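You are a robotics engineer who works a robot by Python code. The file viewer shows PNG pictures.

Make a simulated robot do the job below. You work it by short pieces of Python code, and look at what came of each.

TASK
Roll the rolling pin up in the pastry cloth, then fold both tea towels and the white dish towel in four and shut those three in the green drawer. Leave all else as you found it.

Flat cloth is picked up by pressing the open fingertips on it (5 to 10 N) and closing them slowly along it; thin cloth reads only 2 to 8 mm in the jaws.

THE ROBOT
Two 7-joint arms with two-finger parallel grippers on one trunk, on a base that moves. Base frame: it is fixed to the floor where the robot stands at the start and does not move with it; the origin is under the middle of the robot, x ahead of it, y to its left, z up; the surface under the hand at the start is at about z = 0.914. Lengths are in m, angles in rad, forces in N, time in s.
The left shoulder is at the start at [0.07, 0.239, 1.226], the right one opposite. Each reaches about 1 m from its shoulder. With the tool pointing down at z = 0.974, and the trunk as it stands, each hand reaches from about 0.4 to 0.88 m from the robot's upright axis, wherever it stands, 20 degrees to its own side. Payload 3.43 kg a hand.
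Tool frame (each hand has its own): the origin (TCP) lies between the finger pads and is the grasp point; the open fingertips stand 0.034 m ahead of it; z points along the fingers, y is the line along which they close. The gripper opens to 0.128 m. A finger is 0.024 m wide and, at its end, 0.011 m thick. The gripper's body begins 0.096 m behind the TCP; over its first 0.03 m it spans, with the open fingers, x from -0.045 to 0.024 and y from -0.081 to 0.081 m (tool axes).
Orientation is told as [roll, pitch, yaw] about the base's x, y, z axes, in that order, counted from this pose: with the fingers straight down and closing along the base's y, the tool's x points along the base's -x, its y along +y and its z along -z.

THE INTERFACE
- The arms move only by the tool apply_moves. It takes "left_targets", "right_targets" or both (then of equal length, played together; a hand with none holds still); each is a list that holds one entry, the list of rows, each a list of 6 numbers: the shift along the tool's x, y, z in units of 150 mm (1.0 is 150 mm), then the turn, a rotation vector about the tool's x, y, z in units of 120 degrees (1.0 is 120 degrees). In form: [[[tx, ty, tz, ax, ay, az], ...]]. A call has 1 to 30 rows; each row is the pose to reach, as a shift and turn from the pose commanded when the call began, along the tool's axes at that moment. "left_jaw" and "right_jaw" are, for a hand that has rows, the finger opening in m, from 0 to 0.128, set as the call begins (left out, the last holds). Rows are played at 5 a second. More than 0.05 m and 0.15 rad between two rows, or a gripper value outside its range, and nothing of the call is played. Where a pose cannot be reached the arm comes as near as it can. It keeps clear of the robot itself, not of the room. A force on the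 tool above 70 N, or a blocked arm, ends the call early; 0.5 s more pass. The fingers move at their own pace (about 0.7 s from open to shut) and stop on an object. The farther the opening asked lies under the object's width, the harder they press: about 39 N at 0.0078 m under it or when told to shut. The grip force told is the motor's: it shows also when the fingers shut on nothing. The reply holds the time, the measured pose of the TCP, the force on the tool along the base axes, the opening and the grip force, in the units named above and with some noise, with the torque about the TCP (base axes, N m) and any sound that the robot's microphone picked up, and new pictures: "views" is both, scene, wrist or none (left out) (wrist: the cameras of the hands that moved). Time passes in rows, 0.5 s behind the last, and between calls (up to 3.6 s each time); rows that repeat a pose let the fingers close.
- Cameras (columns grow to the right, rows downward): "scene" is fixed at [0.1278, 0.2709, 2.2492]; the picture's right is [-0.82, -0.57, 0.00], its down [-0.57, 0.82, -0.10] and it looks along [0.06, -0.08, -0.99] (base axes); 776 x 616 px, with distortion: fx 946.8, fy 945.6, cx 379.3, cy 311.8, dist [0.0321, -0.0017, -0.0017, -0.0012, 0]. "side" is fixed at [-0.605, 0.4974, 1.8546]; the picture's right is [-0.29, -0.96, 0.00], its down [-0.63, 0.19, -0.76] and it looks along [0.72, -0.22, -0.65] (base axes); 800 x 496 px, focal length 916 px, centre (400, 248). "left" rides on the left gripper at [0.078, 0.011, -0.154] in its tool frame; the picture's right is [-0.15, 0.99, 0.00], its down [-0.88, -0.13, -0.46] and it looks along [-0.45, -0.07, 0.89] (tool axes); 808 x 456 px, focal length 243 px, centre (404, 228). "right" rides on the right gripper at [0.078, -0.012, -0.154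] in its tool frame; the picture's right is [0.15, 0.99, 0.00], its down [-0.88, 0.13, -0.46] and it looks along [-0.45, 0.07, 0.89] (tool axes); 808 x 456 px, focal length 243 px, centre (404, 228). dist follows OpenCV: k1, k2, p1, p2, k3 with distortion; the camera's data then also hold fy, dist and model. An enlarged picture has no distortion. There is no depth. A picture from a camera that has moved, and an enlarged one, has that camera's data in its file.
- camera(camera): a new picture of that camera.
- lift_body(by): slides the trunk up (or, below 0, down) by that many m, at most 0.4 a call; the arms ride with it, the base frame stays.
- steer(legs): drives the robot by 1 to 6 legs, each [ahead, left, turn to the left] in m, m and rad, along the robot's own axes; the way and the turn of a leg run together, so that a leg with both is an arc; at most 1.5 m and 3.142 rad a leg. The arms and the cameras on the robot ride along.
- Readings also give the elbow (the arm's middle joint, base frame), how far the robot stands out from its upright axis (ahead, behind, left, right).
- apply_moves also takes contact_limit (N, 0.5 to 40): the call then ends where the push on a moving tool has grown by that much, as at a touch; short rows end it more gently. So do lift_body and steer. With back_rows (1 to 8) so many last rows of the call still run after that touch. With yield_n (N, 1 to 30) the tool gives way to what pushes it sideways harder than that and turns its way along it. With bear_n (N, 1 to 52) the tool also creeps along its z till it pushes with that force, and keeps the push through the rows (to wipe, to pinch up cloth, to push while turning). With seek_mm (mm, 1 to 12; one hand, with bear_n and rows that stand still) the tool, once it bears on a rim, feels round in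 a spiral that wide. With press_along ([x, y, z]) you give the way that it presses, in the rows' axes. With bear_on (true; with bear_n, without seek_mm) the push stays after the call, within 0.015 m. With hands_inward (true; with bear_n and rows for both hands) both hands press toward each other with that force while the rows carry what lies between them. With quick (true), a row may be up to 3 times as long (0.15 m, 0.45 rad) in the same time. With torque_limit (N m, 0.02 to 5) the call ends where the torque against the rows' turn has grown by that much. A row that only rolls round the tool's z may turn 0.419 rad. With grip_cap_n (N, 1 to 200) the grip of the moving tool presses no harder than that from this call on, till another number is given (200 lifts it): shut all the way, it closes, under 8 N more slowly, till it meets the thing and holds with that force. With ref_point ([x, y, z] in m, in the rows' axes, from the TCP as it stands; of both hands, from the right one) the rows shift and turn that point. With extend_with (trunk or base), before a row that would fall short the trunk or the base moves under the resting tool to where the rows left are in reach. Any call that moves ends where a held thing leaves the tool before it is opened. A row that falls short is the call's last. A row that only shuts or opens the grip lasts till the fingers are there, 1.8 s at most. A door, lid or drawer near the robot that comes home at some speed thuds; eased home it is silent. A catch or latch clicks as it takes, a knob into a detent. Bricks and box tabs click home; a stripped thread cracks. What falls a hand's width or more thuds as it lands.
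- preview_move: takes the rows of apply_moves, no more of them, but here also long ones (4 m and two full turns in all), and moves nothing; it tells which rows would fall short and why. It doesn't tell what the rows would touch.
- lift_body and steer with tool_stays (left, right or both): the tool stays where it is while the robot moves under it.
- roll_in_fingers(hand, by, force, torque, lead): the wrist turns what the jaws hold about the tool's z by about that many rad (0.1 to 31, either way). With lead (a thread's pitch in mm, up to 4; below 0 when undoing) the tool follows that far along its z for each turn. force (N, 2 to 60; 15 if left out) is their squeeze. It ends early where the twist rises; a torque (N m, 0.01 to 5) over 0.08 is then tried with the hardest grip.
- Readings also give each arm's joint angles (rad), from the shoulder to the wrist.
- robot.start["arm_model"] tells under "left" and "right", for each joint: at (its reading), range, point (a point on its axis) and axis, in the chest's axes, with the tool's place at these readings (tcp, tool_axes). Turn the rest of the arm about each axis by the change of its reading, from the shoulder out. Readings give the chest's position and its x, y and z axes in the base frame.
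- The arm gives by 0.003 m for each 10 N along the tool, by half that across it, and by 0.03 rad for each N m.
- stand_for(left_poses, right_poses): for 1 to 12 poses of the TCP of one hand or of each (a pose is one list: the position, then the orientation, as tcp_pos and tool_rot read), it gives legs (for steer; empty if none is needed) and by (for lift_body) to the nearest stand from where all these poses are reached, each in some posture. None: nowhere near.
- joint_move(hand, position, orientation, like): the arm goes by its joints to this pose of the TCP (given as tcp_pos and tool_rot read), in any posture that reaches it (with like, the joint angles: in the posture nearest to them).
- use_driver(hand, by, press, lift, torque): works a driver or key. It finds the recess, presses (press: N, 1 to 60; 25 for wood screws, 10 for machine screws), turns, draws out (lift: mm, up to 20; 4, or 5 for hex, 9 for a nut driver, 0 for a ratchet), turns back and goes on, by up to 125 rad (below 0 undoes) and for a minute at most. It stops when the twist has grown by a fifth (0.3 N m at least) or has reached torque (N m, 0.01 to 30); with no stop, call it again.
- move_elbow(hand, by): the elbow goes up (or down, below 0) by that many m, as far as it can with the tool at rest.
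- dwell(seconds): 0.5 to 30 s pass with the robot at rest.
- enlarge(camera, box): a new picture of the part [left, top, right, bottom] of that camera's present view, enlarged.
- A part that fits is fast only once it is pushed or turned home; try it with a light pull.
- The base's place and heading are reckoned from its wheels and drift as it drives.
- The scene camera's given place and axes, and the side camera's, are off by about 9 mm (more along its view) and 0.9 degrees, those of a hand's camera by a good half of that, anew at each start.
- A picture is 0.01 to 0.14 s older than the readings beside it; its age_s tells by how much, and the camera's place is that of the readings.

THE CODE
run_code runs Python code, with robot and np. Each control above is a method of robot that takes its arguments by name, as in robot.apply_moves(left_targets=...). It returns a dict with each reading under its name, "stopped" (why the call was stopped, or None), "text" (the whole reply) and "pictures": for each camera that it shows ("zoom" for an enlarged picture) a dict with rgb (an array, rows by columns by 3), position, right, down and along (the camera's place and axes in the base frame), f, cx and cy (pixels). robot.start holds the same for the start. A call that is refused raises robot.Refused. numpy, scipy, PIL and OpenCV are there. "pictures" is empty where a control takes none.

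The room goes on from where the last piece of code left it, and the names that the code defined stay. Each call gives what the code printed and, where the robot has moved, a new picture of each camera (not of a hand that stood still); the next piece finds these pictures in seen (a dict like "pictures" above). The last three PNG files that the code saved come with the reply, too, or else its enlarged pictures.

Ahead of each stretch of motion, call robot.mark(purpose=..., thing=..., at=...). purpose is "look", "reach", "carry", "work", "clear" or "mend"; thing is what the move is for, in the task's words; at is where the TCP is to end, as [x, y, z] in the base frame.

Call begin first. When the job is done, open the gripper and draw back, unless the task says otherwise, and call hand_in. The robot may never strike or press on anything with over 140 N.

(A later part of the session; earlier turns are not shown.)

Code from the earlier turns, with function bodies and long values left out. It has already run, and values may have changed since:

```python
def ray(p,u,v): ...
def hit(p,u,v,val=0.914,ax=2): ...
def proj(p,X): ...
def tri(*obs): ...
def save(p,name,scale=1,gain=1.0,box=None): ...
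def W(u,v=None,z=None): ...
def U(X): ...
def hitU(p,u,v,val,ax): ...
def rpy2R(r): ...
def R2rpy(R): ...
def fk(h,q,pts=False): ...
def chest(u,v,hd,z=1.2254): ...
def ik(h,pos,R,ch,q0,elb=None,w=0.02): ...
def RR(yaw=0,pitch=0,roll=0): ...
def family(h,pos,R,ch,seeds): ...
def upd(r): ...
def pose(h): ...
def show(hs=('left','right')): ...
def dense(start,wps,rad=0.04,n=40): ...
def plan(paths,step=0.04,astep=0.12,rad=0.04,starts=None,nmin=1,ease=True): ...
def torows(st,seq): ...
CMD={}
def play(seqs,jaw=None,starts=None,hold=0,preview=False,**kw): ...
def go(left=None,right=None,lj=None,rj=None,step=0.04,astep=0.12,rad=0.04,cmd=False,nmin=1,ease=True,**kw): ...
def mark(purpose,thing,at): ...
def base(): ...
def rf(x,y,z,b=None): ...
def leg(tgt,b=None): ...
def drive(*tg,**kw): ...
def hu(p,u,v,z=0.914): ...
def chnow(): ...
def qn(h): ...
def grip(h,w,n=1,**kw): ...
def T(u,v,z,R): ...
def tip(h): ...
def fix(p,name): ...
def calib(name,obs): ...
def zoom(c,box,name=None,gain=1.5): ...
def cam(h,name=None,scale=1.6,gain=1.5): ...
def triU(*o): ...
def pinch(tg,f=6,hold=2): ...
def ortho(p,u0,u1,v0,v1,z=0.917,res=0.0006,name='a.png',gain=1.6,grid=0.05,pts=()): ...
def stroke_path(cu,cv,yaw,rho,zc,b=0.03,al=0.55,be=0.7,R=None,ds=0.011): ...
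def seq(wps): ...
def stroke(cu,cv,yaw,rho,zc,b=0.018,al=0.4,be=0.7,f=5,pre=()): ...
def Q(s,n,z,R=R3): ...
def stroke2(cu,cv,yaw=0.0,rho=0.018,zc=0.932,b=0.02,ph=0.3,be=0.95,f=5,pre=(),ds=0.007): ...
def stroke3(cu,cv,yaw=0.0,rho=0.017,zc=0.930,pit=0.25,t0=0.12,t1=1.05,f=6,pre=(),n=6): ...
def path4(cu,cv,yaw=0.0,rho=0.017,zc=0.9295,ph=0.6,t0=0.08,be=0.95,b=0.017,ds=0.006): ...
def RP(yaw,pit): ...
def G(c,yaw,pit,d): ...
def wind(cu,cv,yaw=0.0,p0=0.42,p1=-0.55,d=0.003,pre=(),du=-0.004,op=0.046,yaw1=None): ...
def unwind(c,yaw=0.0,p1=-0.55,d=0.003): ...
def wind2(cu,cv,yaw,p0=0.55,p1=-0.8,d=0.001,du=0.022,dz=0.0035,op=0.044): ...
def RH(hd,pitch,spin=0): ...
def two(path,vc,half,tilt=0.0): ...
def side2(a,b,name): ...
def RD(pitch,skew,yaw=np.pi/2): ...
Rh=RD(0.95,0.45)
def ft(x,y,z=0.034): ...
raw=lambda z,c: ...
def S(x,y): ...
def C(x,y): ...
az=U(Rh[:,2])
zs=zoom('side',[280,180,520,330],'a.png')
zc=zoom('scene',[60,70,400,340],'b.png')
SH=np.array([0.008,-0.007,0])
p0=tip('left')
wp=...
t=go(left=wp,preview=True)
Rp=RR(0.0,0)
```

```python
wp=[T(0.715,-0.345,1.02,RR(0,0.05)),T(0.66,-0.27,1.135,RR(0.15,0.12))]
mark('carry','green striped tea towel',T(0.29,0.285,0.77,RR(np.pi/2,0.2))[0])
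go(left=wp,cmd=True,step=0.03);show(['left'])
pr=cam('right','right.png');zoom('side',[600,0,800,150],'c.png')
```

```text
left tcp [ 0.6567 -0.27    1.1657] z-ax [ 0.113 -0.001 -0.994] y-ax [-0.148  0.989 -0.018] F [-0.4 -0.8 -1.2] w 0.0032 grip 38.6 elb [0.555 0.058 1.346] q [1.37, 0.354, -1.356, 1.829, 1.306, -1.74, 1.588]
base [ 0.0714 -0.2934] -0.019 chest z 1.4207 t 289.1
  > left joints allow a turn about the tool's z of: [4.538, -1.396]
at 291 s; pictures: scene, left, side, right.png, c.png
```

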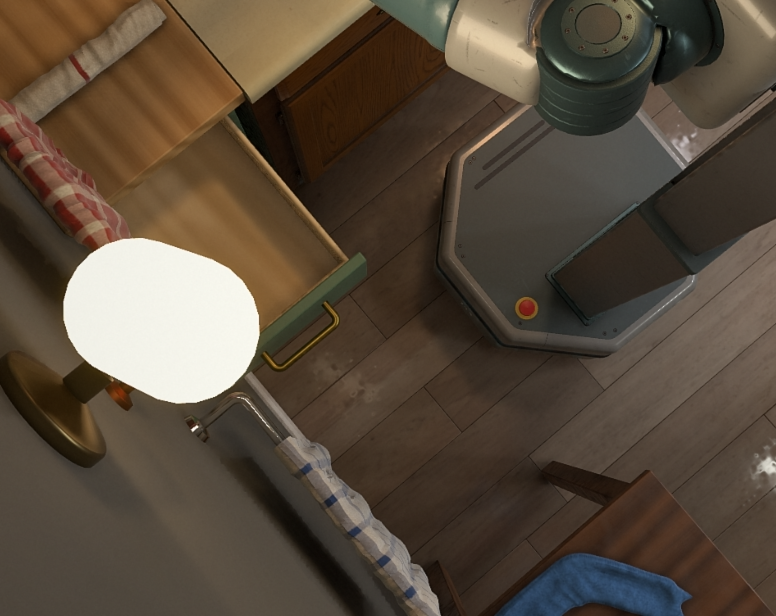

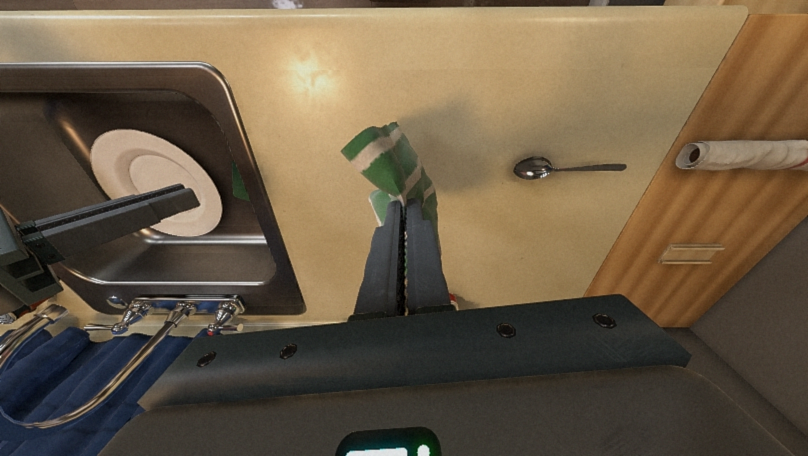

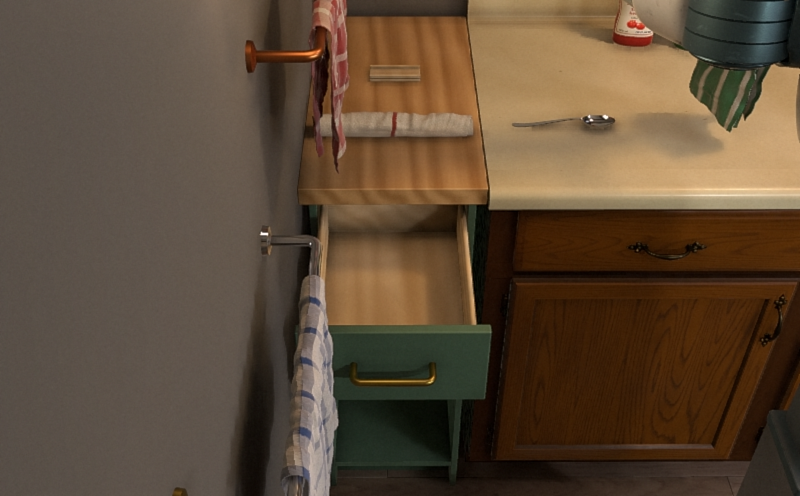

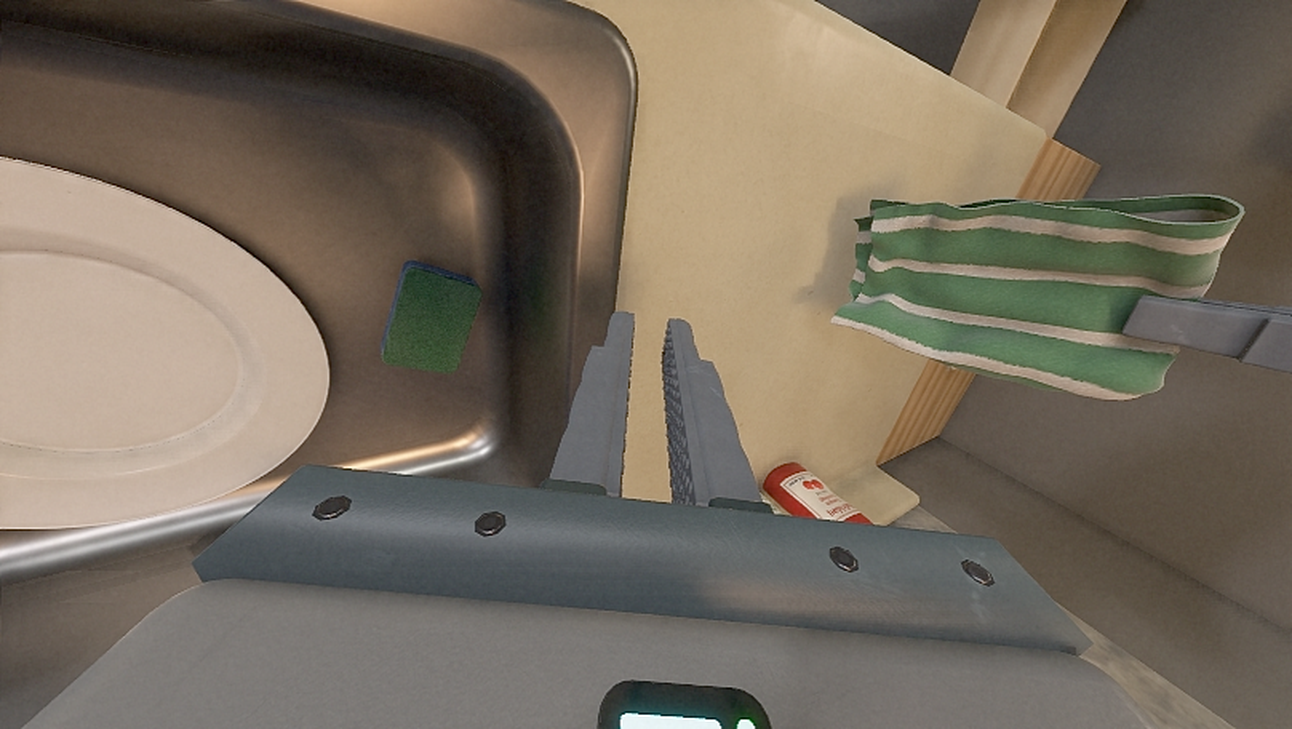

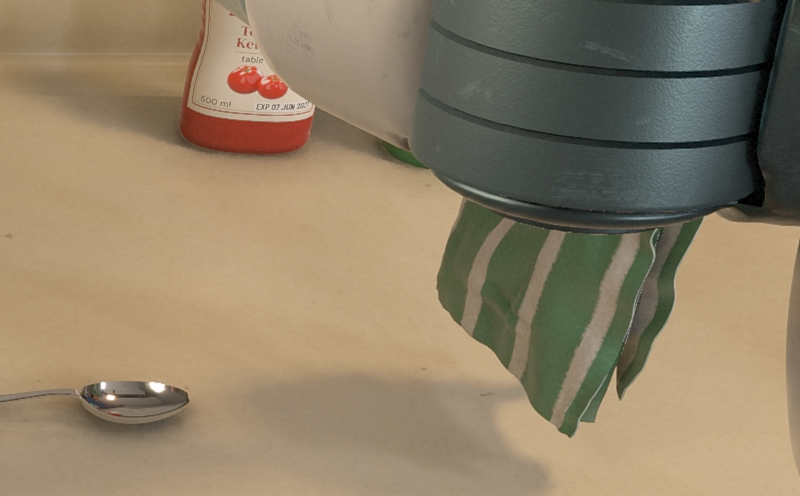

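```python
b=base();print(b)
drive((b[0],b[1],0.93));show()
pl=cam('left','left.png');pr=cam('right','right.png')
```

```text
(np.float64(0.07143376611817577), np.float64(-0.2933652621872156), -0.018500000000000016)
left tcp [0.4017 0.1914 1.166 ] z-ax [ 0.067  0.092 -0.993] y-ax [-0.885  0.466 -0.016] F [-0.1 -0.8 -1. ] w 0.0032 grip 39.3 elb [0.077 0.304 1.346] q [1.37, 0.353, -1.356, 1.829, 1.304, -1.74, 1.59]
right tcp [0.6686 0.0494 1.0454] z-ax [-0.422  0.312 -0.851] y-ax [-0.687  0.503  0.524] F [ 0.4 -1.2  0.4] w 0.016 grip 0.0 elb [ 0.715 -0.359  1.294] q [1.094, 0.887, -1.281, 1.517, -1.375, 1.183, -2.683]
base [ 0.0681 -0.2915] 0.918 chest z 1.4207 t 294.3
at 296 s; pictures: scene, right, left, side, left.png, right.png
```

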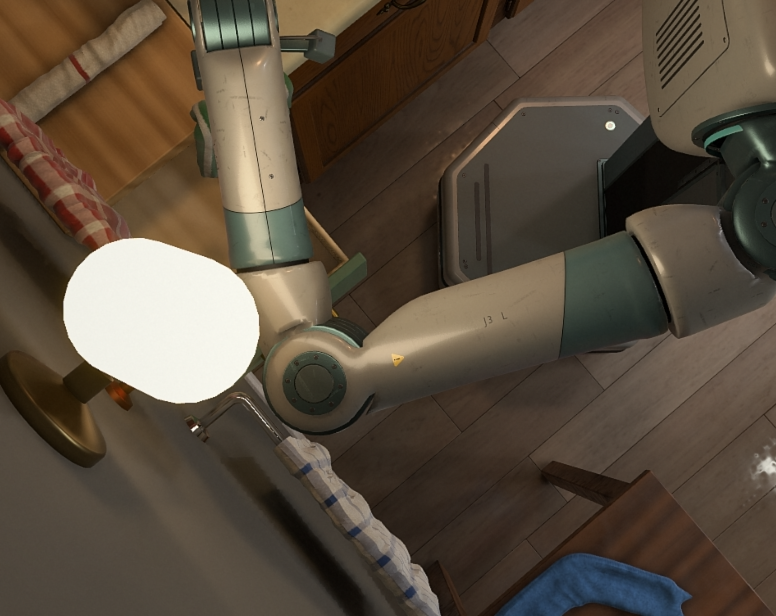

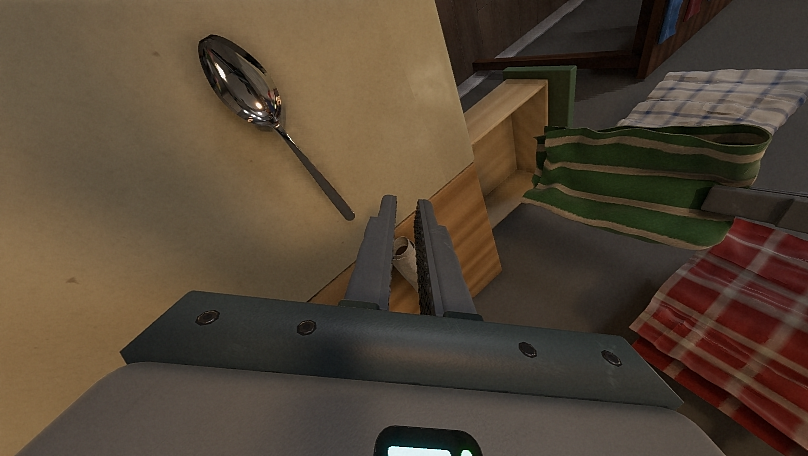

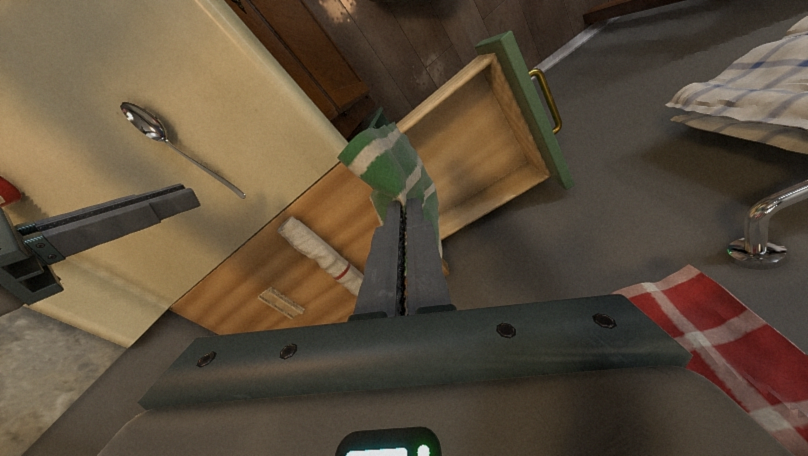

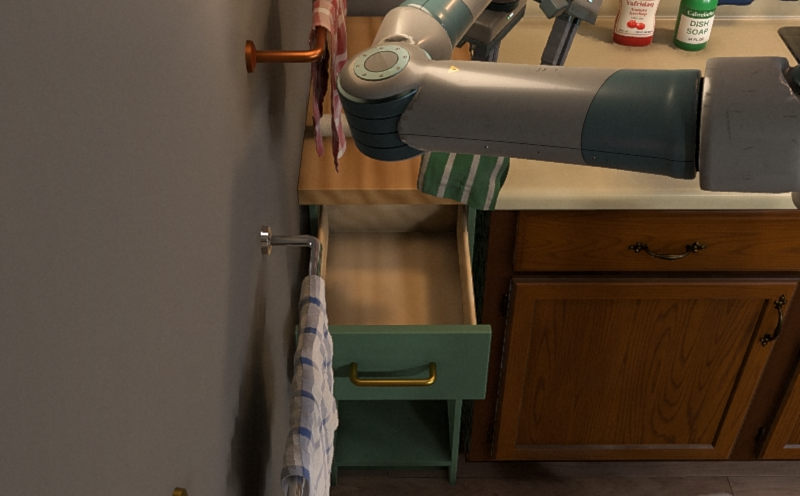

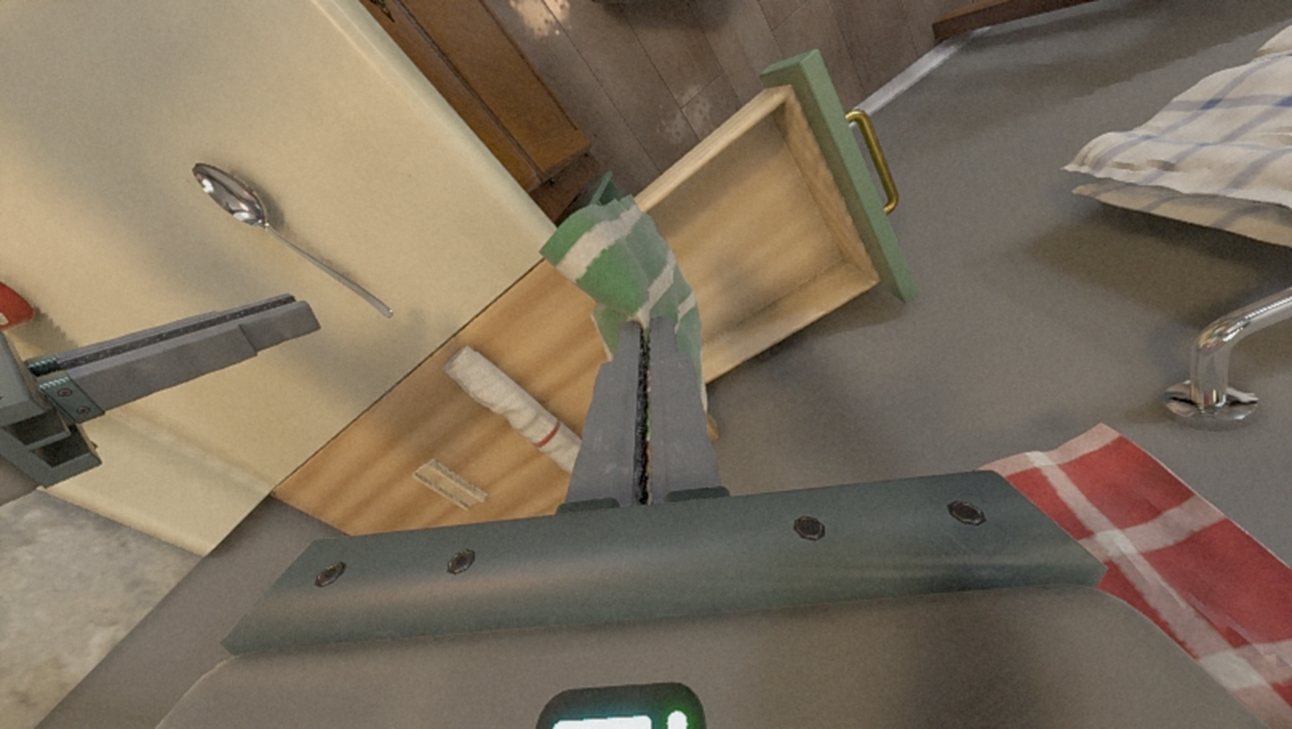

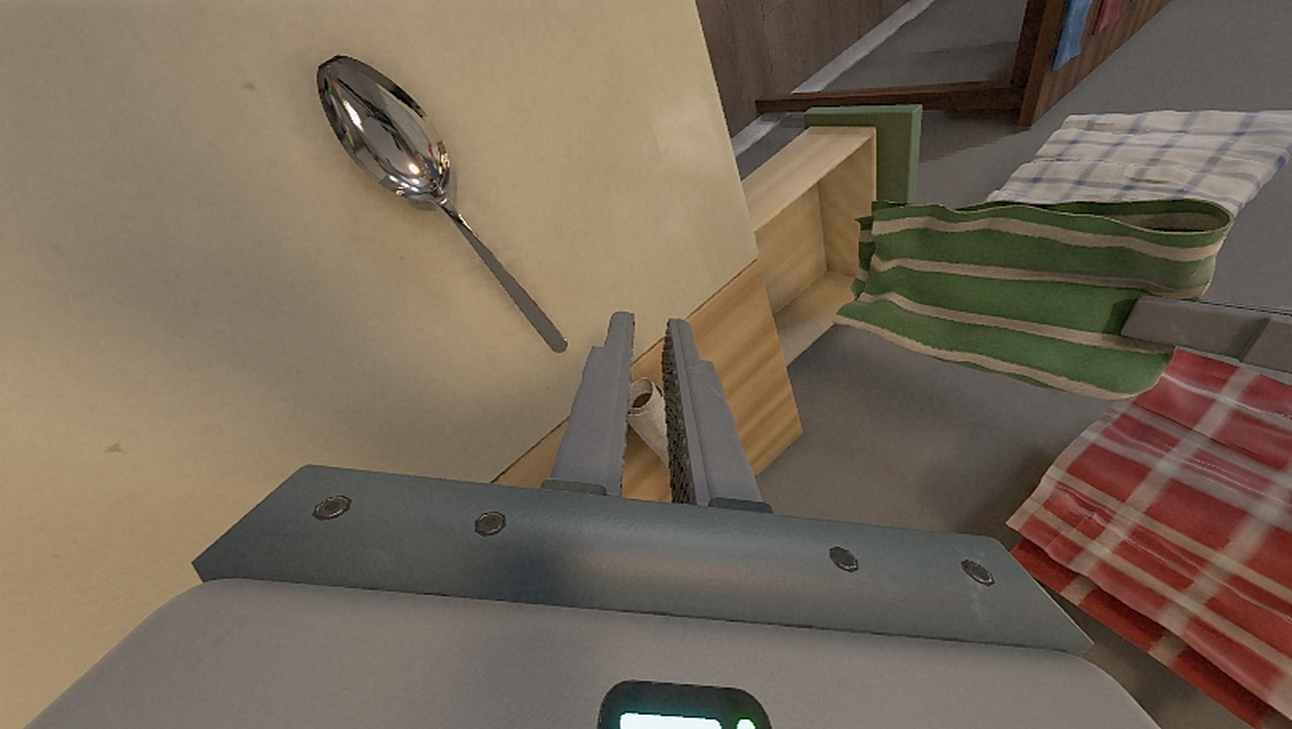

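```python
k=1.6
for n,(x,y_,z) in {'frontTopOuterR':(818,48,0.873),'frontTopOuterL':(917,297,0.873),'rimInR':(788,92,0.853),'rimInL':(872,279,0.853),'floorR':(778,117,0.755),'floorL':(845,263,0.755),'spoontip':(196,165,0.92),'spoonend':(391,316,0.918),'cabBack':(272,494,0.914),'cabFrontL':(716,436,0.914)}.items():print(n,hu(pl,x/k,y_/k,z))
print('stereo frontTopOuterR',triU((pl,818/k,48/k),(pr,921/k,104/k)),'floorL',triU((pl,845/k,263/k),(pr,826/k,270/k)),'spoonend',triU((pl,391/k,316/k),(pr,564/k,350/k)))
print('right: cab corner',hu(pr,757/k,262/k,0.914),hu(pr,802/k,432/k,0.914),hu(pr,328/k,57/k,0.922))
print('towel bottom',triU((pl,611/k,172/k),(pr,872/k,200/k)),tip('left'))
for v in(0.36,0.38,0.40):print('red',hitU(pl,1103/k,423/k,v,1),hitU(pr,1008/k,523/k,v,1),hitU(pr,1011/k,551/k,v+0.02,1),'white',hitU(pl,1063/k,168/k,v,1),hitU(pl,1073/k,191/k,v+0.02,1))
```

```text
frontTopOuterR [0.2   0.17  0.873]
frontTopOuterL [0.1951 0.4645 0.873 ]
rimInR [0.2295 0.1869 0.853 ]
rimInL [0.2263 0.423  0.853 ]
floorR [0.2248 0.218  0.755 ]
floorL [0.2245 0.4412 0.755 ]
spoontip [ 0.6992 -0.0877  0.92  ]
spoonend [0.6927 0.1048 0.918 ]
cabBack [1.1233 0.1784 0.914 ]
cabFrontL [0.494  0.4827 0.914 ]
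stereo frontTopOuterR (array([0.1989, 0.1671, 0.8741]), [0.0031, 0.0031]) floorL (array([0.2187, 0.4433, 0.741 ]), [0.0062, 0.0062]) spoonend (array([0.6915, 0.104 , 0.918 ]), [0.0012, 0.0012])
right: cab corner [0.4971 0.16   0.914 ] [0.4869 0.4858 0.914 ] [ 0.6921 -0.0898  0.922 ]
towel bottom (array([0.3992, 0.14  , 0.9613]), [0.0064, 0.0064]) [0.4039 0.1945 1.1322]
red [0.238  0.36   1.1626] [0.4915 0.36   1.1533] [0.5028 0.38   1.1656] white [0.0859 0.36   0.9422] [0.0868 0.38   0.9506]
red [0.2292 0.38   1.1505] [0.4819 0.38   1.1525] [0.4941 0.4    1.1653] white [0.0646 0.38   0.9121] [0.0672 0.4    0.9234]
red [0.2203 0.4    1.1385] [0.4724 0.4    1.1517] [0.4855 0.42   1.1651] white [0.0434 0.4    0.8821] [0.0476 0.42   0.8963]
at 296 s; pictures: none, as the robot has not moved
```

```python
Y=np.pi/2
wp=[T(0.425,0.275,1.07,RR(1.5,0.18,0.1)),T(0.442,0.297,0.95,RR(Y,0.2,0.08)),T(0.345,0.305,0.855,RR(Y,0.25,0.03)),T(0.295,0.31,0.775,RR(Y,0.06,0))]
def predict(h,wps,every=2):
    s=plan({h:wps},0.03,0.12,0.04,None,1,True)[h];q=qn(h);ch=chnow();out=[]
    for i,(p,R) in enumerate(s):
        q,ep,er,P=ik(h,p,R,ch,q,None,w=0.02)
        if i%every==0 or i==len(s)-1:print(i,'tip',U(p+0.034*R[:,2]).round(2),'elb',P[3].round(2),'wr',P[5].round(2),q.round(2),round(ep,3),round(er,3))
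predict('left',wp)
print(go(left=wp,preview=True))
```

```text
0 tip [0.41 0.21 1.12] elb [0.07 0.3  1.34] wr [0.38 0.18 1.39] [ 1.35  0.37 -1.35  1.8   1.28 -1.71  1.6 ] 0.0 0.0
2 tip [0.42 0.25 1.09] elb [0.05 0.31 1.31] wr [0.38 0.23 1.35] [ 1.28  0.41 -1.34  1.71  1.19 -1.6   1.69] 0.0 0.0
4 tip [0.43 0.28 1.04] elb [0.04 0.3  1.29] wr [0.38 0.25 1.3 ] [ 1.21  0.42 -1.34  1.61  1.11 -1.5   1.73] 0.0 0.0
6 tip [0.44 0.29 0.98] elb [0.05 0.29 1.26] wr [0.38 0.27 1.25] [ 1.14  0.39 -1.36  1.5   1.06 -1.39  1.7 ] 0.0 0.0
8 tip [0.42 0.3  0.93] elb [0.03 0.28 1.23] wr [0.36 0.28 1.19] [ 1.06  0.43 -1.37  1.46  1.03 -1.29  1.67] 0.0 0.0
10 tip [0.38 0.3  0.89] elb [-0.02  0.28  1.21] wr [0.31 0.29 1.15] [ 0.98  0.51 -1.38  1.5   1.01 -1.2   1.64] 0.0 0.0
12 tip [0.34 0.31 0.84] elb [-0.05  0.27  1.2 ] wr [0.28 0.3  1.1 ] [ 0.92  0.56 -1.39  1.47  1.01 -1.13  1.58] 0.0 0.0
14 tip [0.3  0.31 0.79] elb [-0.03  0.26  1.18] wr [0.28 0.31 1.06] [ 0.89  0.52 -1.43  1.33  1.04 -1.15  1.52] 0.0 0.0
15 tip [0.29 0.31 0.78] elb [-0.03  0.26  1.18] wr [0.28 0.31 1.04] [ 0.89  0.5  -1.44  1.29  1.04 -1.15  1.5 ] 0.0 0.0
every row is in reach
at 297 s; pictures: scene, side
```

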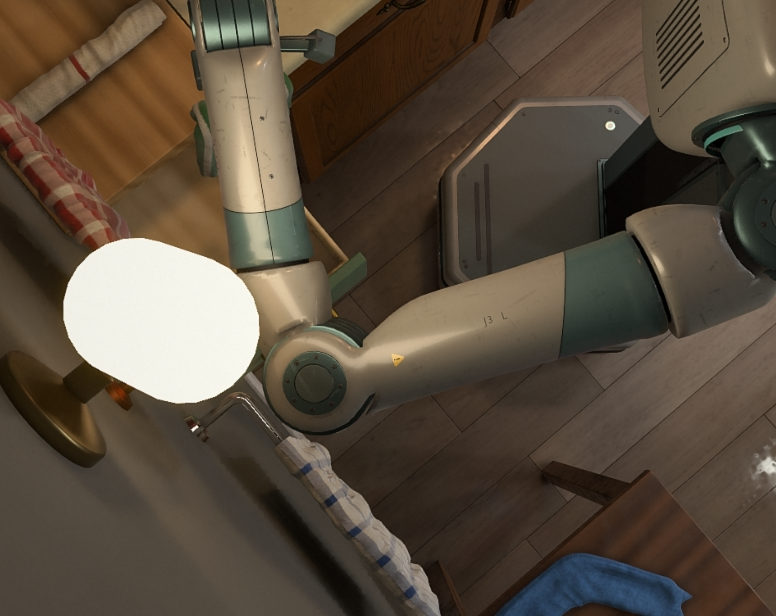

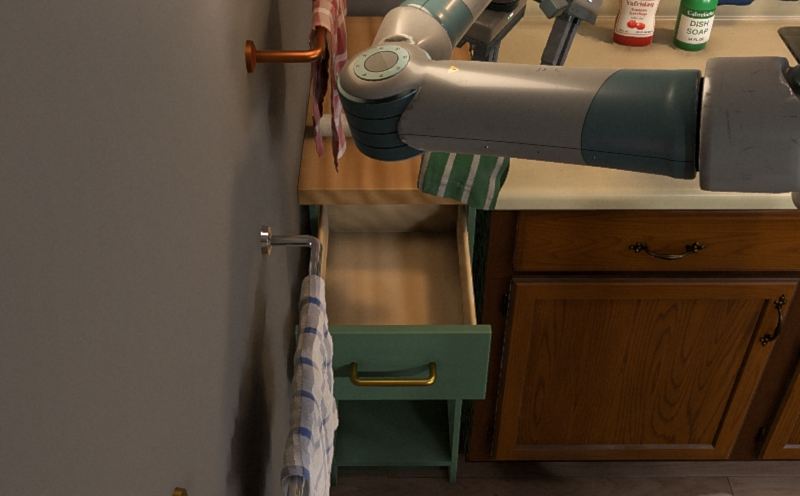

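```python
mark('carry','green striped tea towel',wp[-1][0])
go(left=wp,step=0.028,rad=0.04);show(['left'])
pl=cam('left','left.png');zoom('side',[280,180,520,330],'a.png');zoom('scene',[60,70,400,340],'b.png')
```

```text
left tcp [0.2935 0.3108 0.8083] z-ax [ 0.068 -0.002 -0.998] y-ax [-0.998  0.    -0.068] F [-0.2 -1.2  0.2] w 0.0032 grip 38.7 elb [-0.034  0.26   1.176] q [0.88, 0.508, -1.431, 1.309, 1.031, -1.155, 1.504]
base [ 0.0681 -0.2915] 0.918 chest z 1.4206 t 301.4
  > left joints allow a turn about the tool's z of: [4.538, -2.443]
at 301 s; pictures: scene, left, side, left.png, a.png, b.png
```

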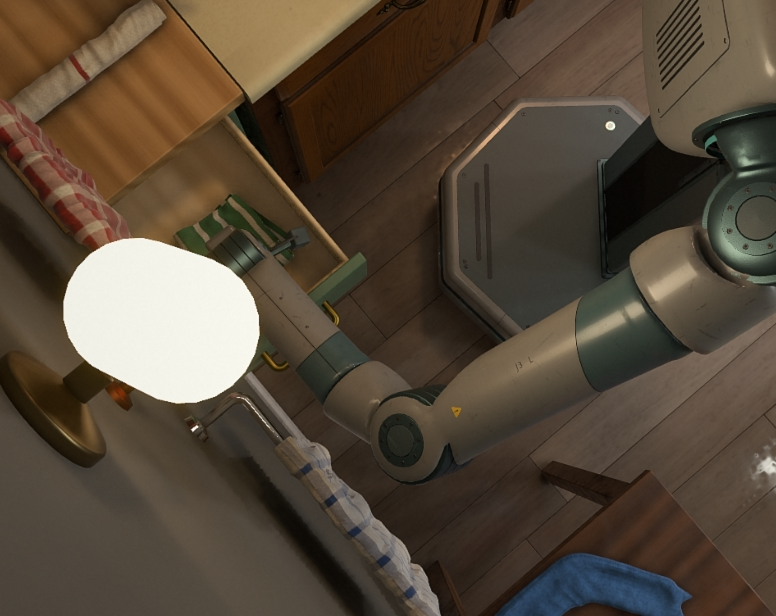

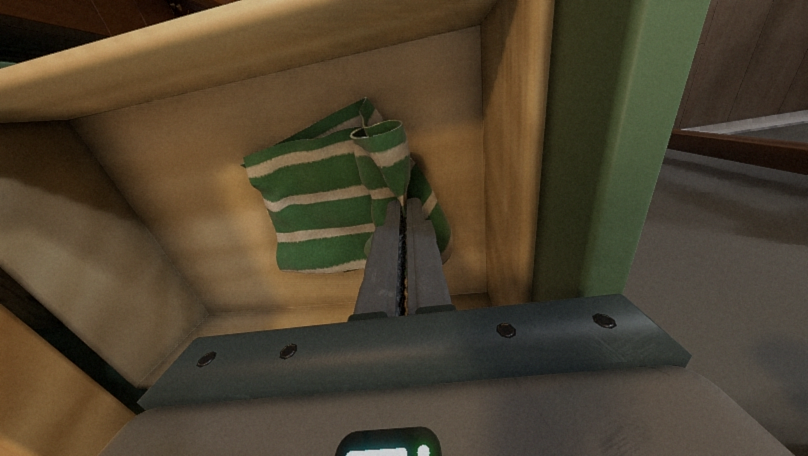

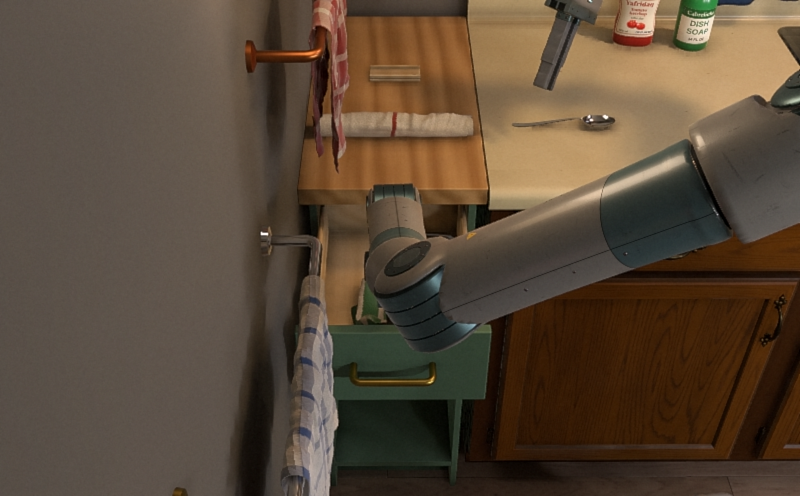

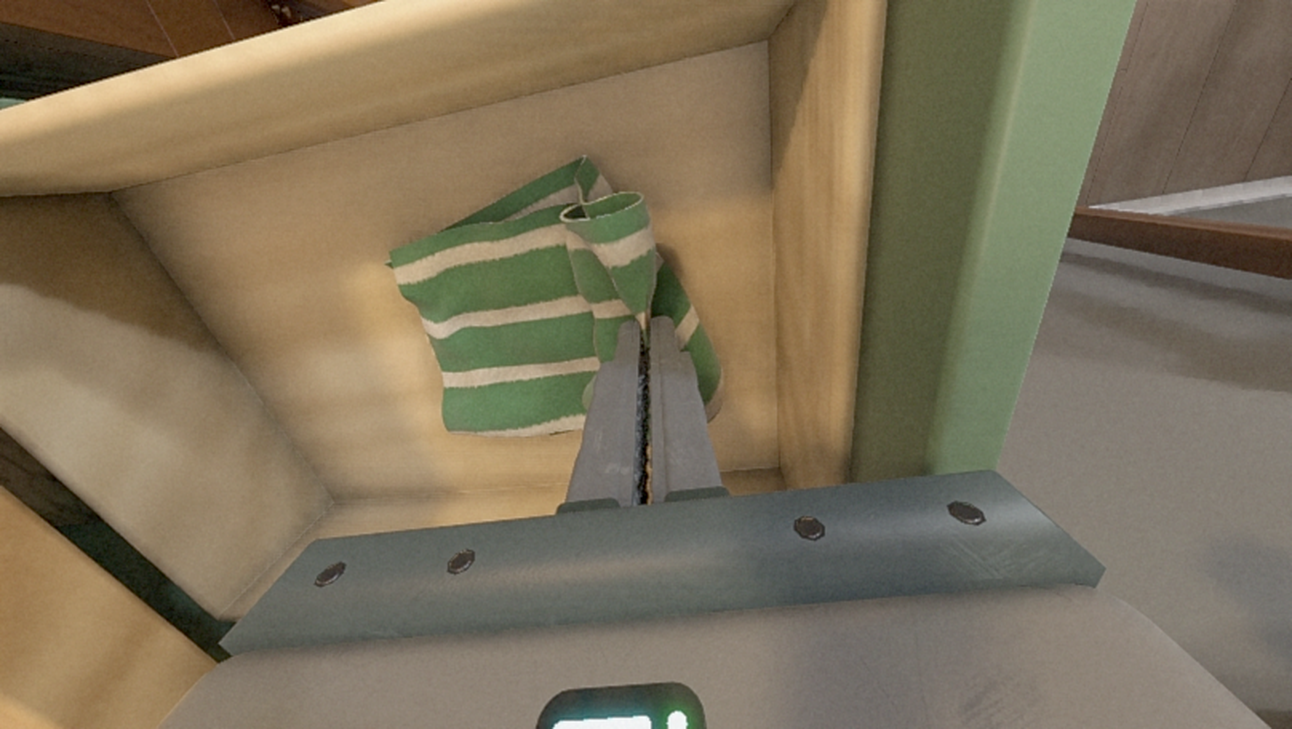

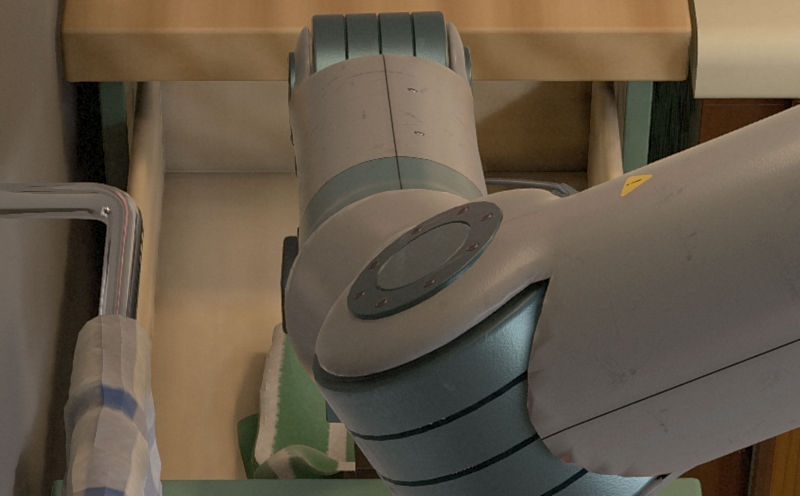

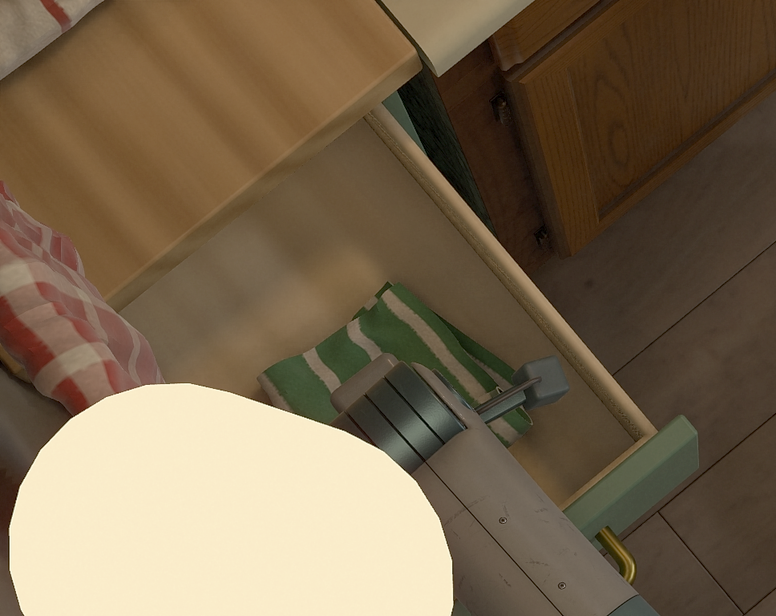

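```python
zoom('left',[220,70,500,290],'a.png',gain=1.8);ortho(pl,0.2,0.5,0.18,0.46,z=0.755,name='b.png',res=0.0004,grid=0.02,gain=1.9);zoom('scene',[165,175,315,295],'c.png',gain=1.9)
```

```text
at 301 s; pictures: a.png, b.png, c.png
```

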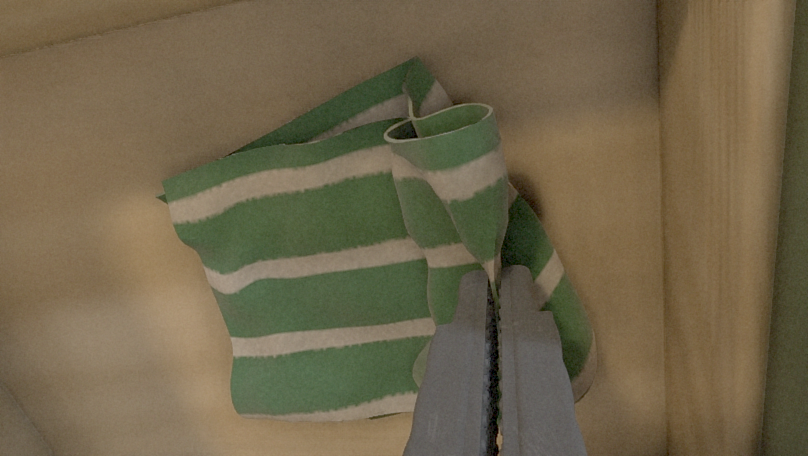

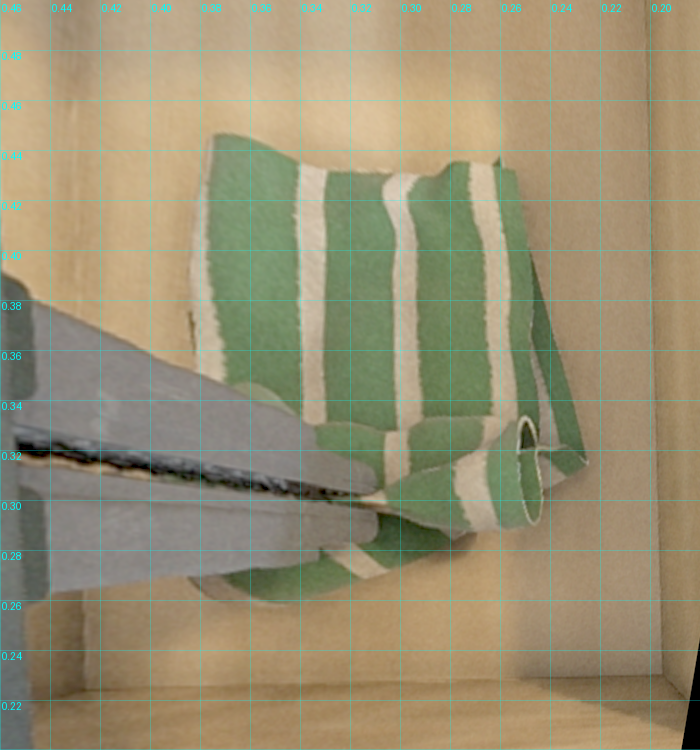

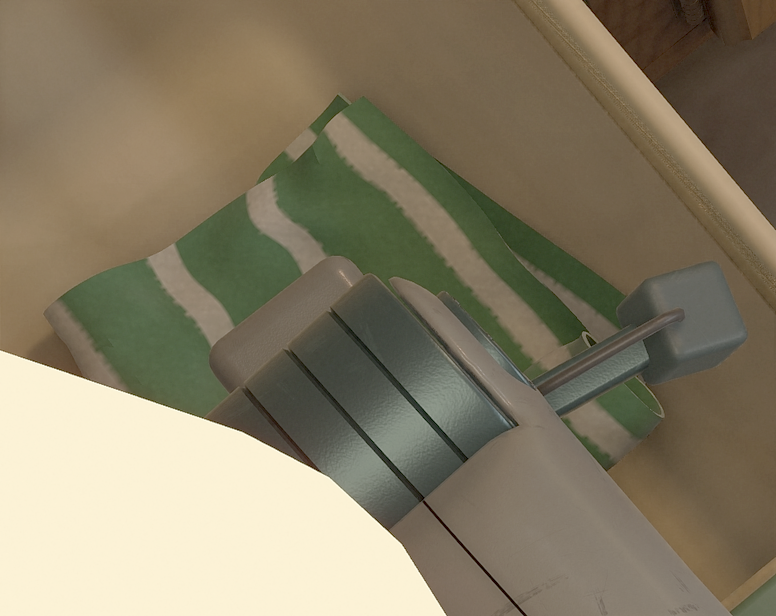

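```python
wp=[T(0.285,0.312,0.82,RR(Y,0.1)),T(0.260,0.312,0.80,RR(Y,0.06)),T(0.266,0.312,0.772,RR(Y,0.03))]
mark('mend','green striped tea towel',wp[-1][0])
go(left=wp,step=0.018,rad=0.012,cmd=True);show(['left'])
pl=cam('left');zoom('left',[220,70,500,290],'a.png',gain=1.8);ortho(pl,0.2,0.5,0.18,0.46,z=0.755,name='b.png',res=0.0004,grid=0.02,gain=1.9)
```

```text
left tcp [0.2659 0.3121 0.8059] z-ax [ 0.031  0.    -1.   ] y-ax [-1.    -0.004 -0.031] F [-0.6 -0.7 -0.1] w 0.0032 grip 39.4 elb [-0.052  0.263  1.179] q [0.874, 0.55, -1.447, 1.347, 1.03, -1.175, 1.517]
base [ 0.0681 -0.2915] 0.918 chest z 1.421 t 303.3
  > left joints allow a turn about the tool's z of: [4.712, -2.443]
at 303 s; pictures: scene, left, side, a.png, b.png
```

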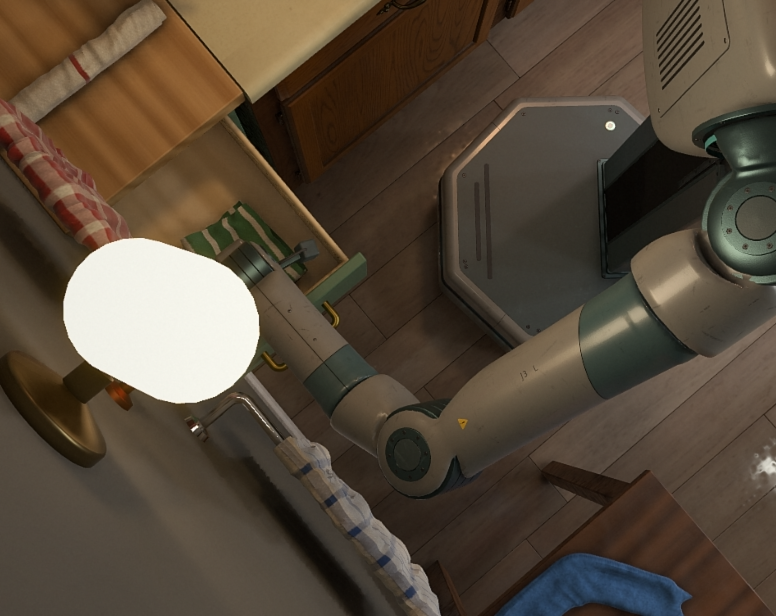

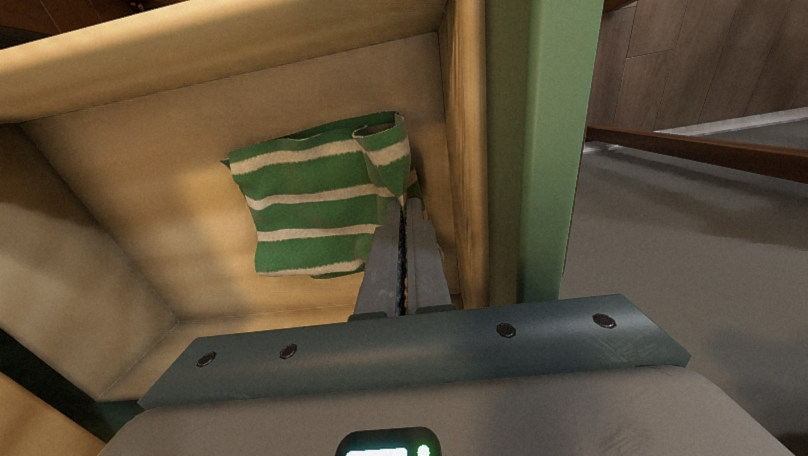

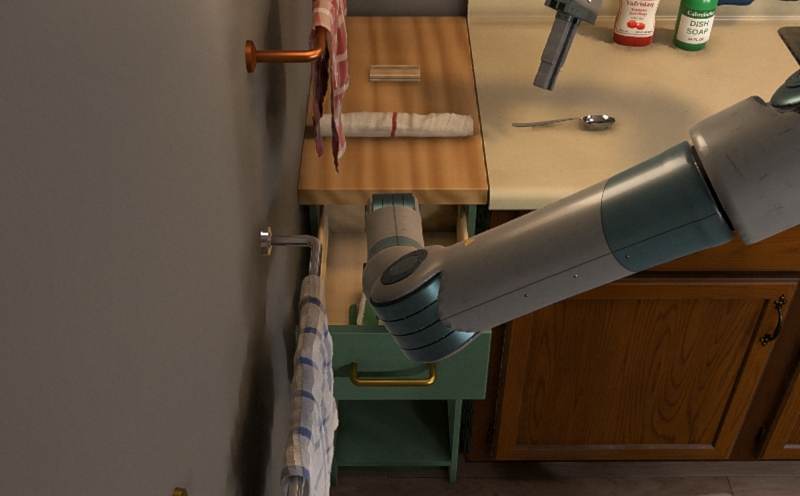

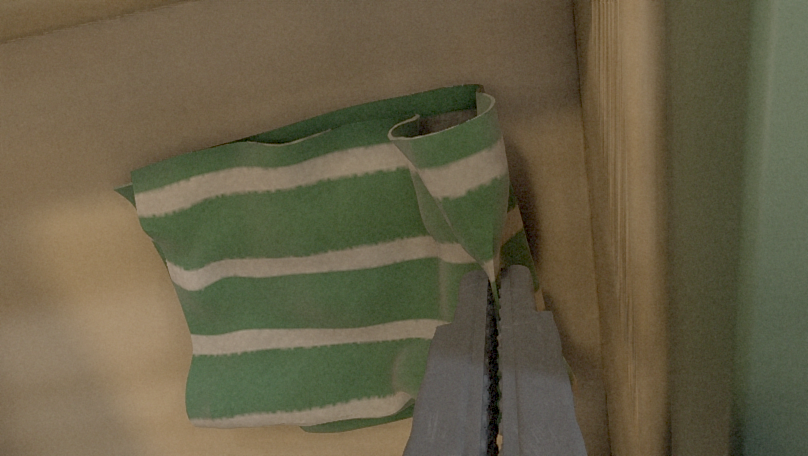

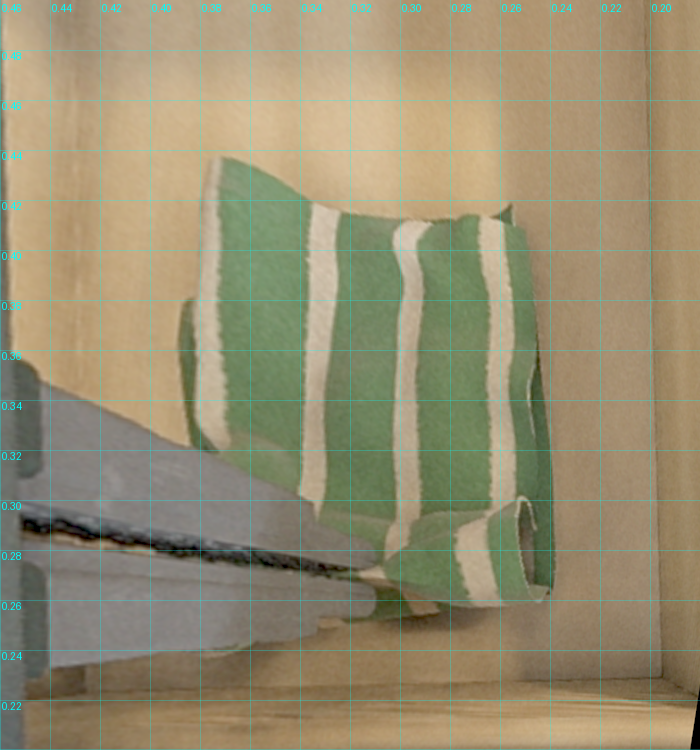

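```python
mark('clear','green striped tea towel',T(0.28,0.28,0.93,RR(Y,0.1))[0])
grip('left',0.02,grip_cap_n=200)
go(left=[T(0.262,0.312,0.83,RR(Y,0.03)),T(0.285,0.27,0.94,RR(Y,0.1,0.15))],cmd=True,step=0.03,rad=0.02);show(['left'])
pl=cam('left');zoom('left',[220,90,480,290],'a.png',gain=1.8);ortho(pl,0.2,0.5,0.18,0.46,z=0.755,name='b.png',res=0.0004,grid=0.02,gain=1.9);zoom('scene',[165,175,315,295],'c.png',gain=1.9)
```

```text
left tcp [0.2816 0.2657 0.9734] z-ax [ 0.1    0.146 -0.984] y-ax [-0.995  0.011 -0.1  ] F [-0.6 -1.3 -0.6] w 0.02 grip 0.1 elb [-0.075  0.298  1.238] q [1.019, 0.654, -1.419, 1.892, 0.925, -1.471, 1.876]
base [ 0.0681 -0.2915] 0.918 chest z 1.4217 t 306.0
  > left joints allow a turn about the tool's z of: [5.236, -1.92]
at 306 s; pictures: scene, left, side, a.png, b.png, c.png
```

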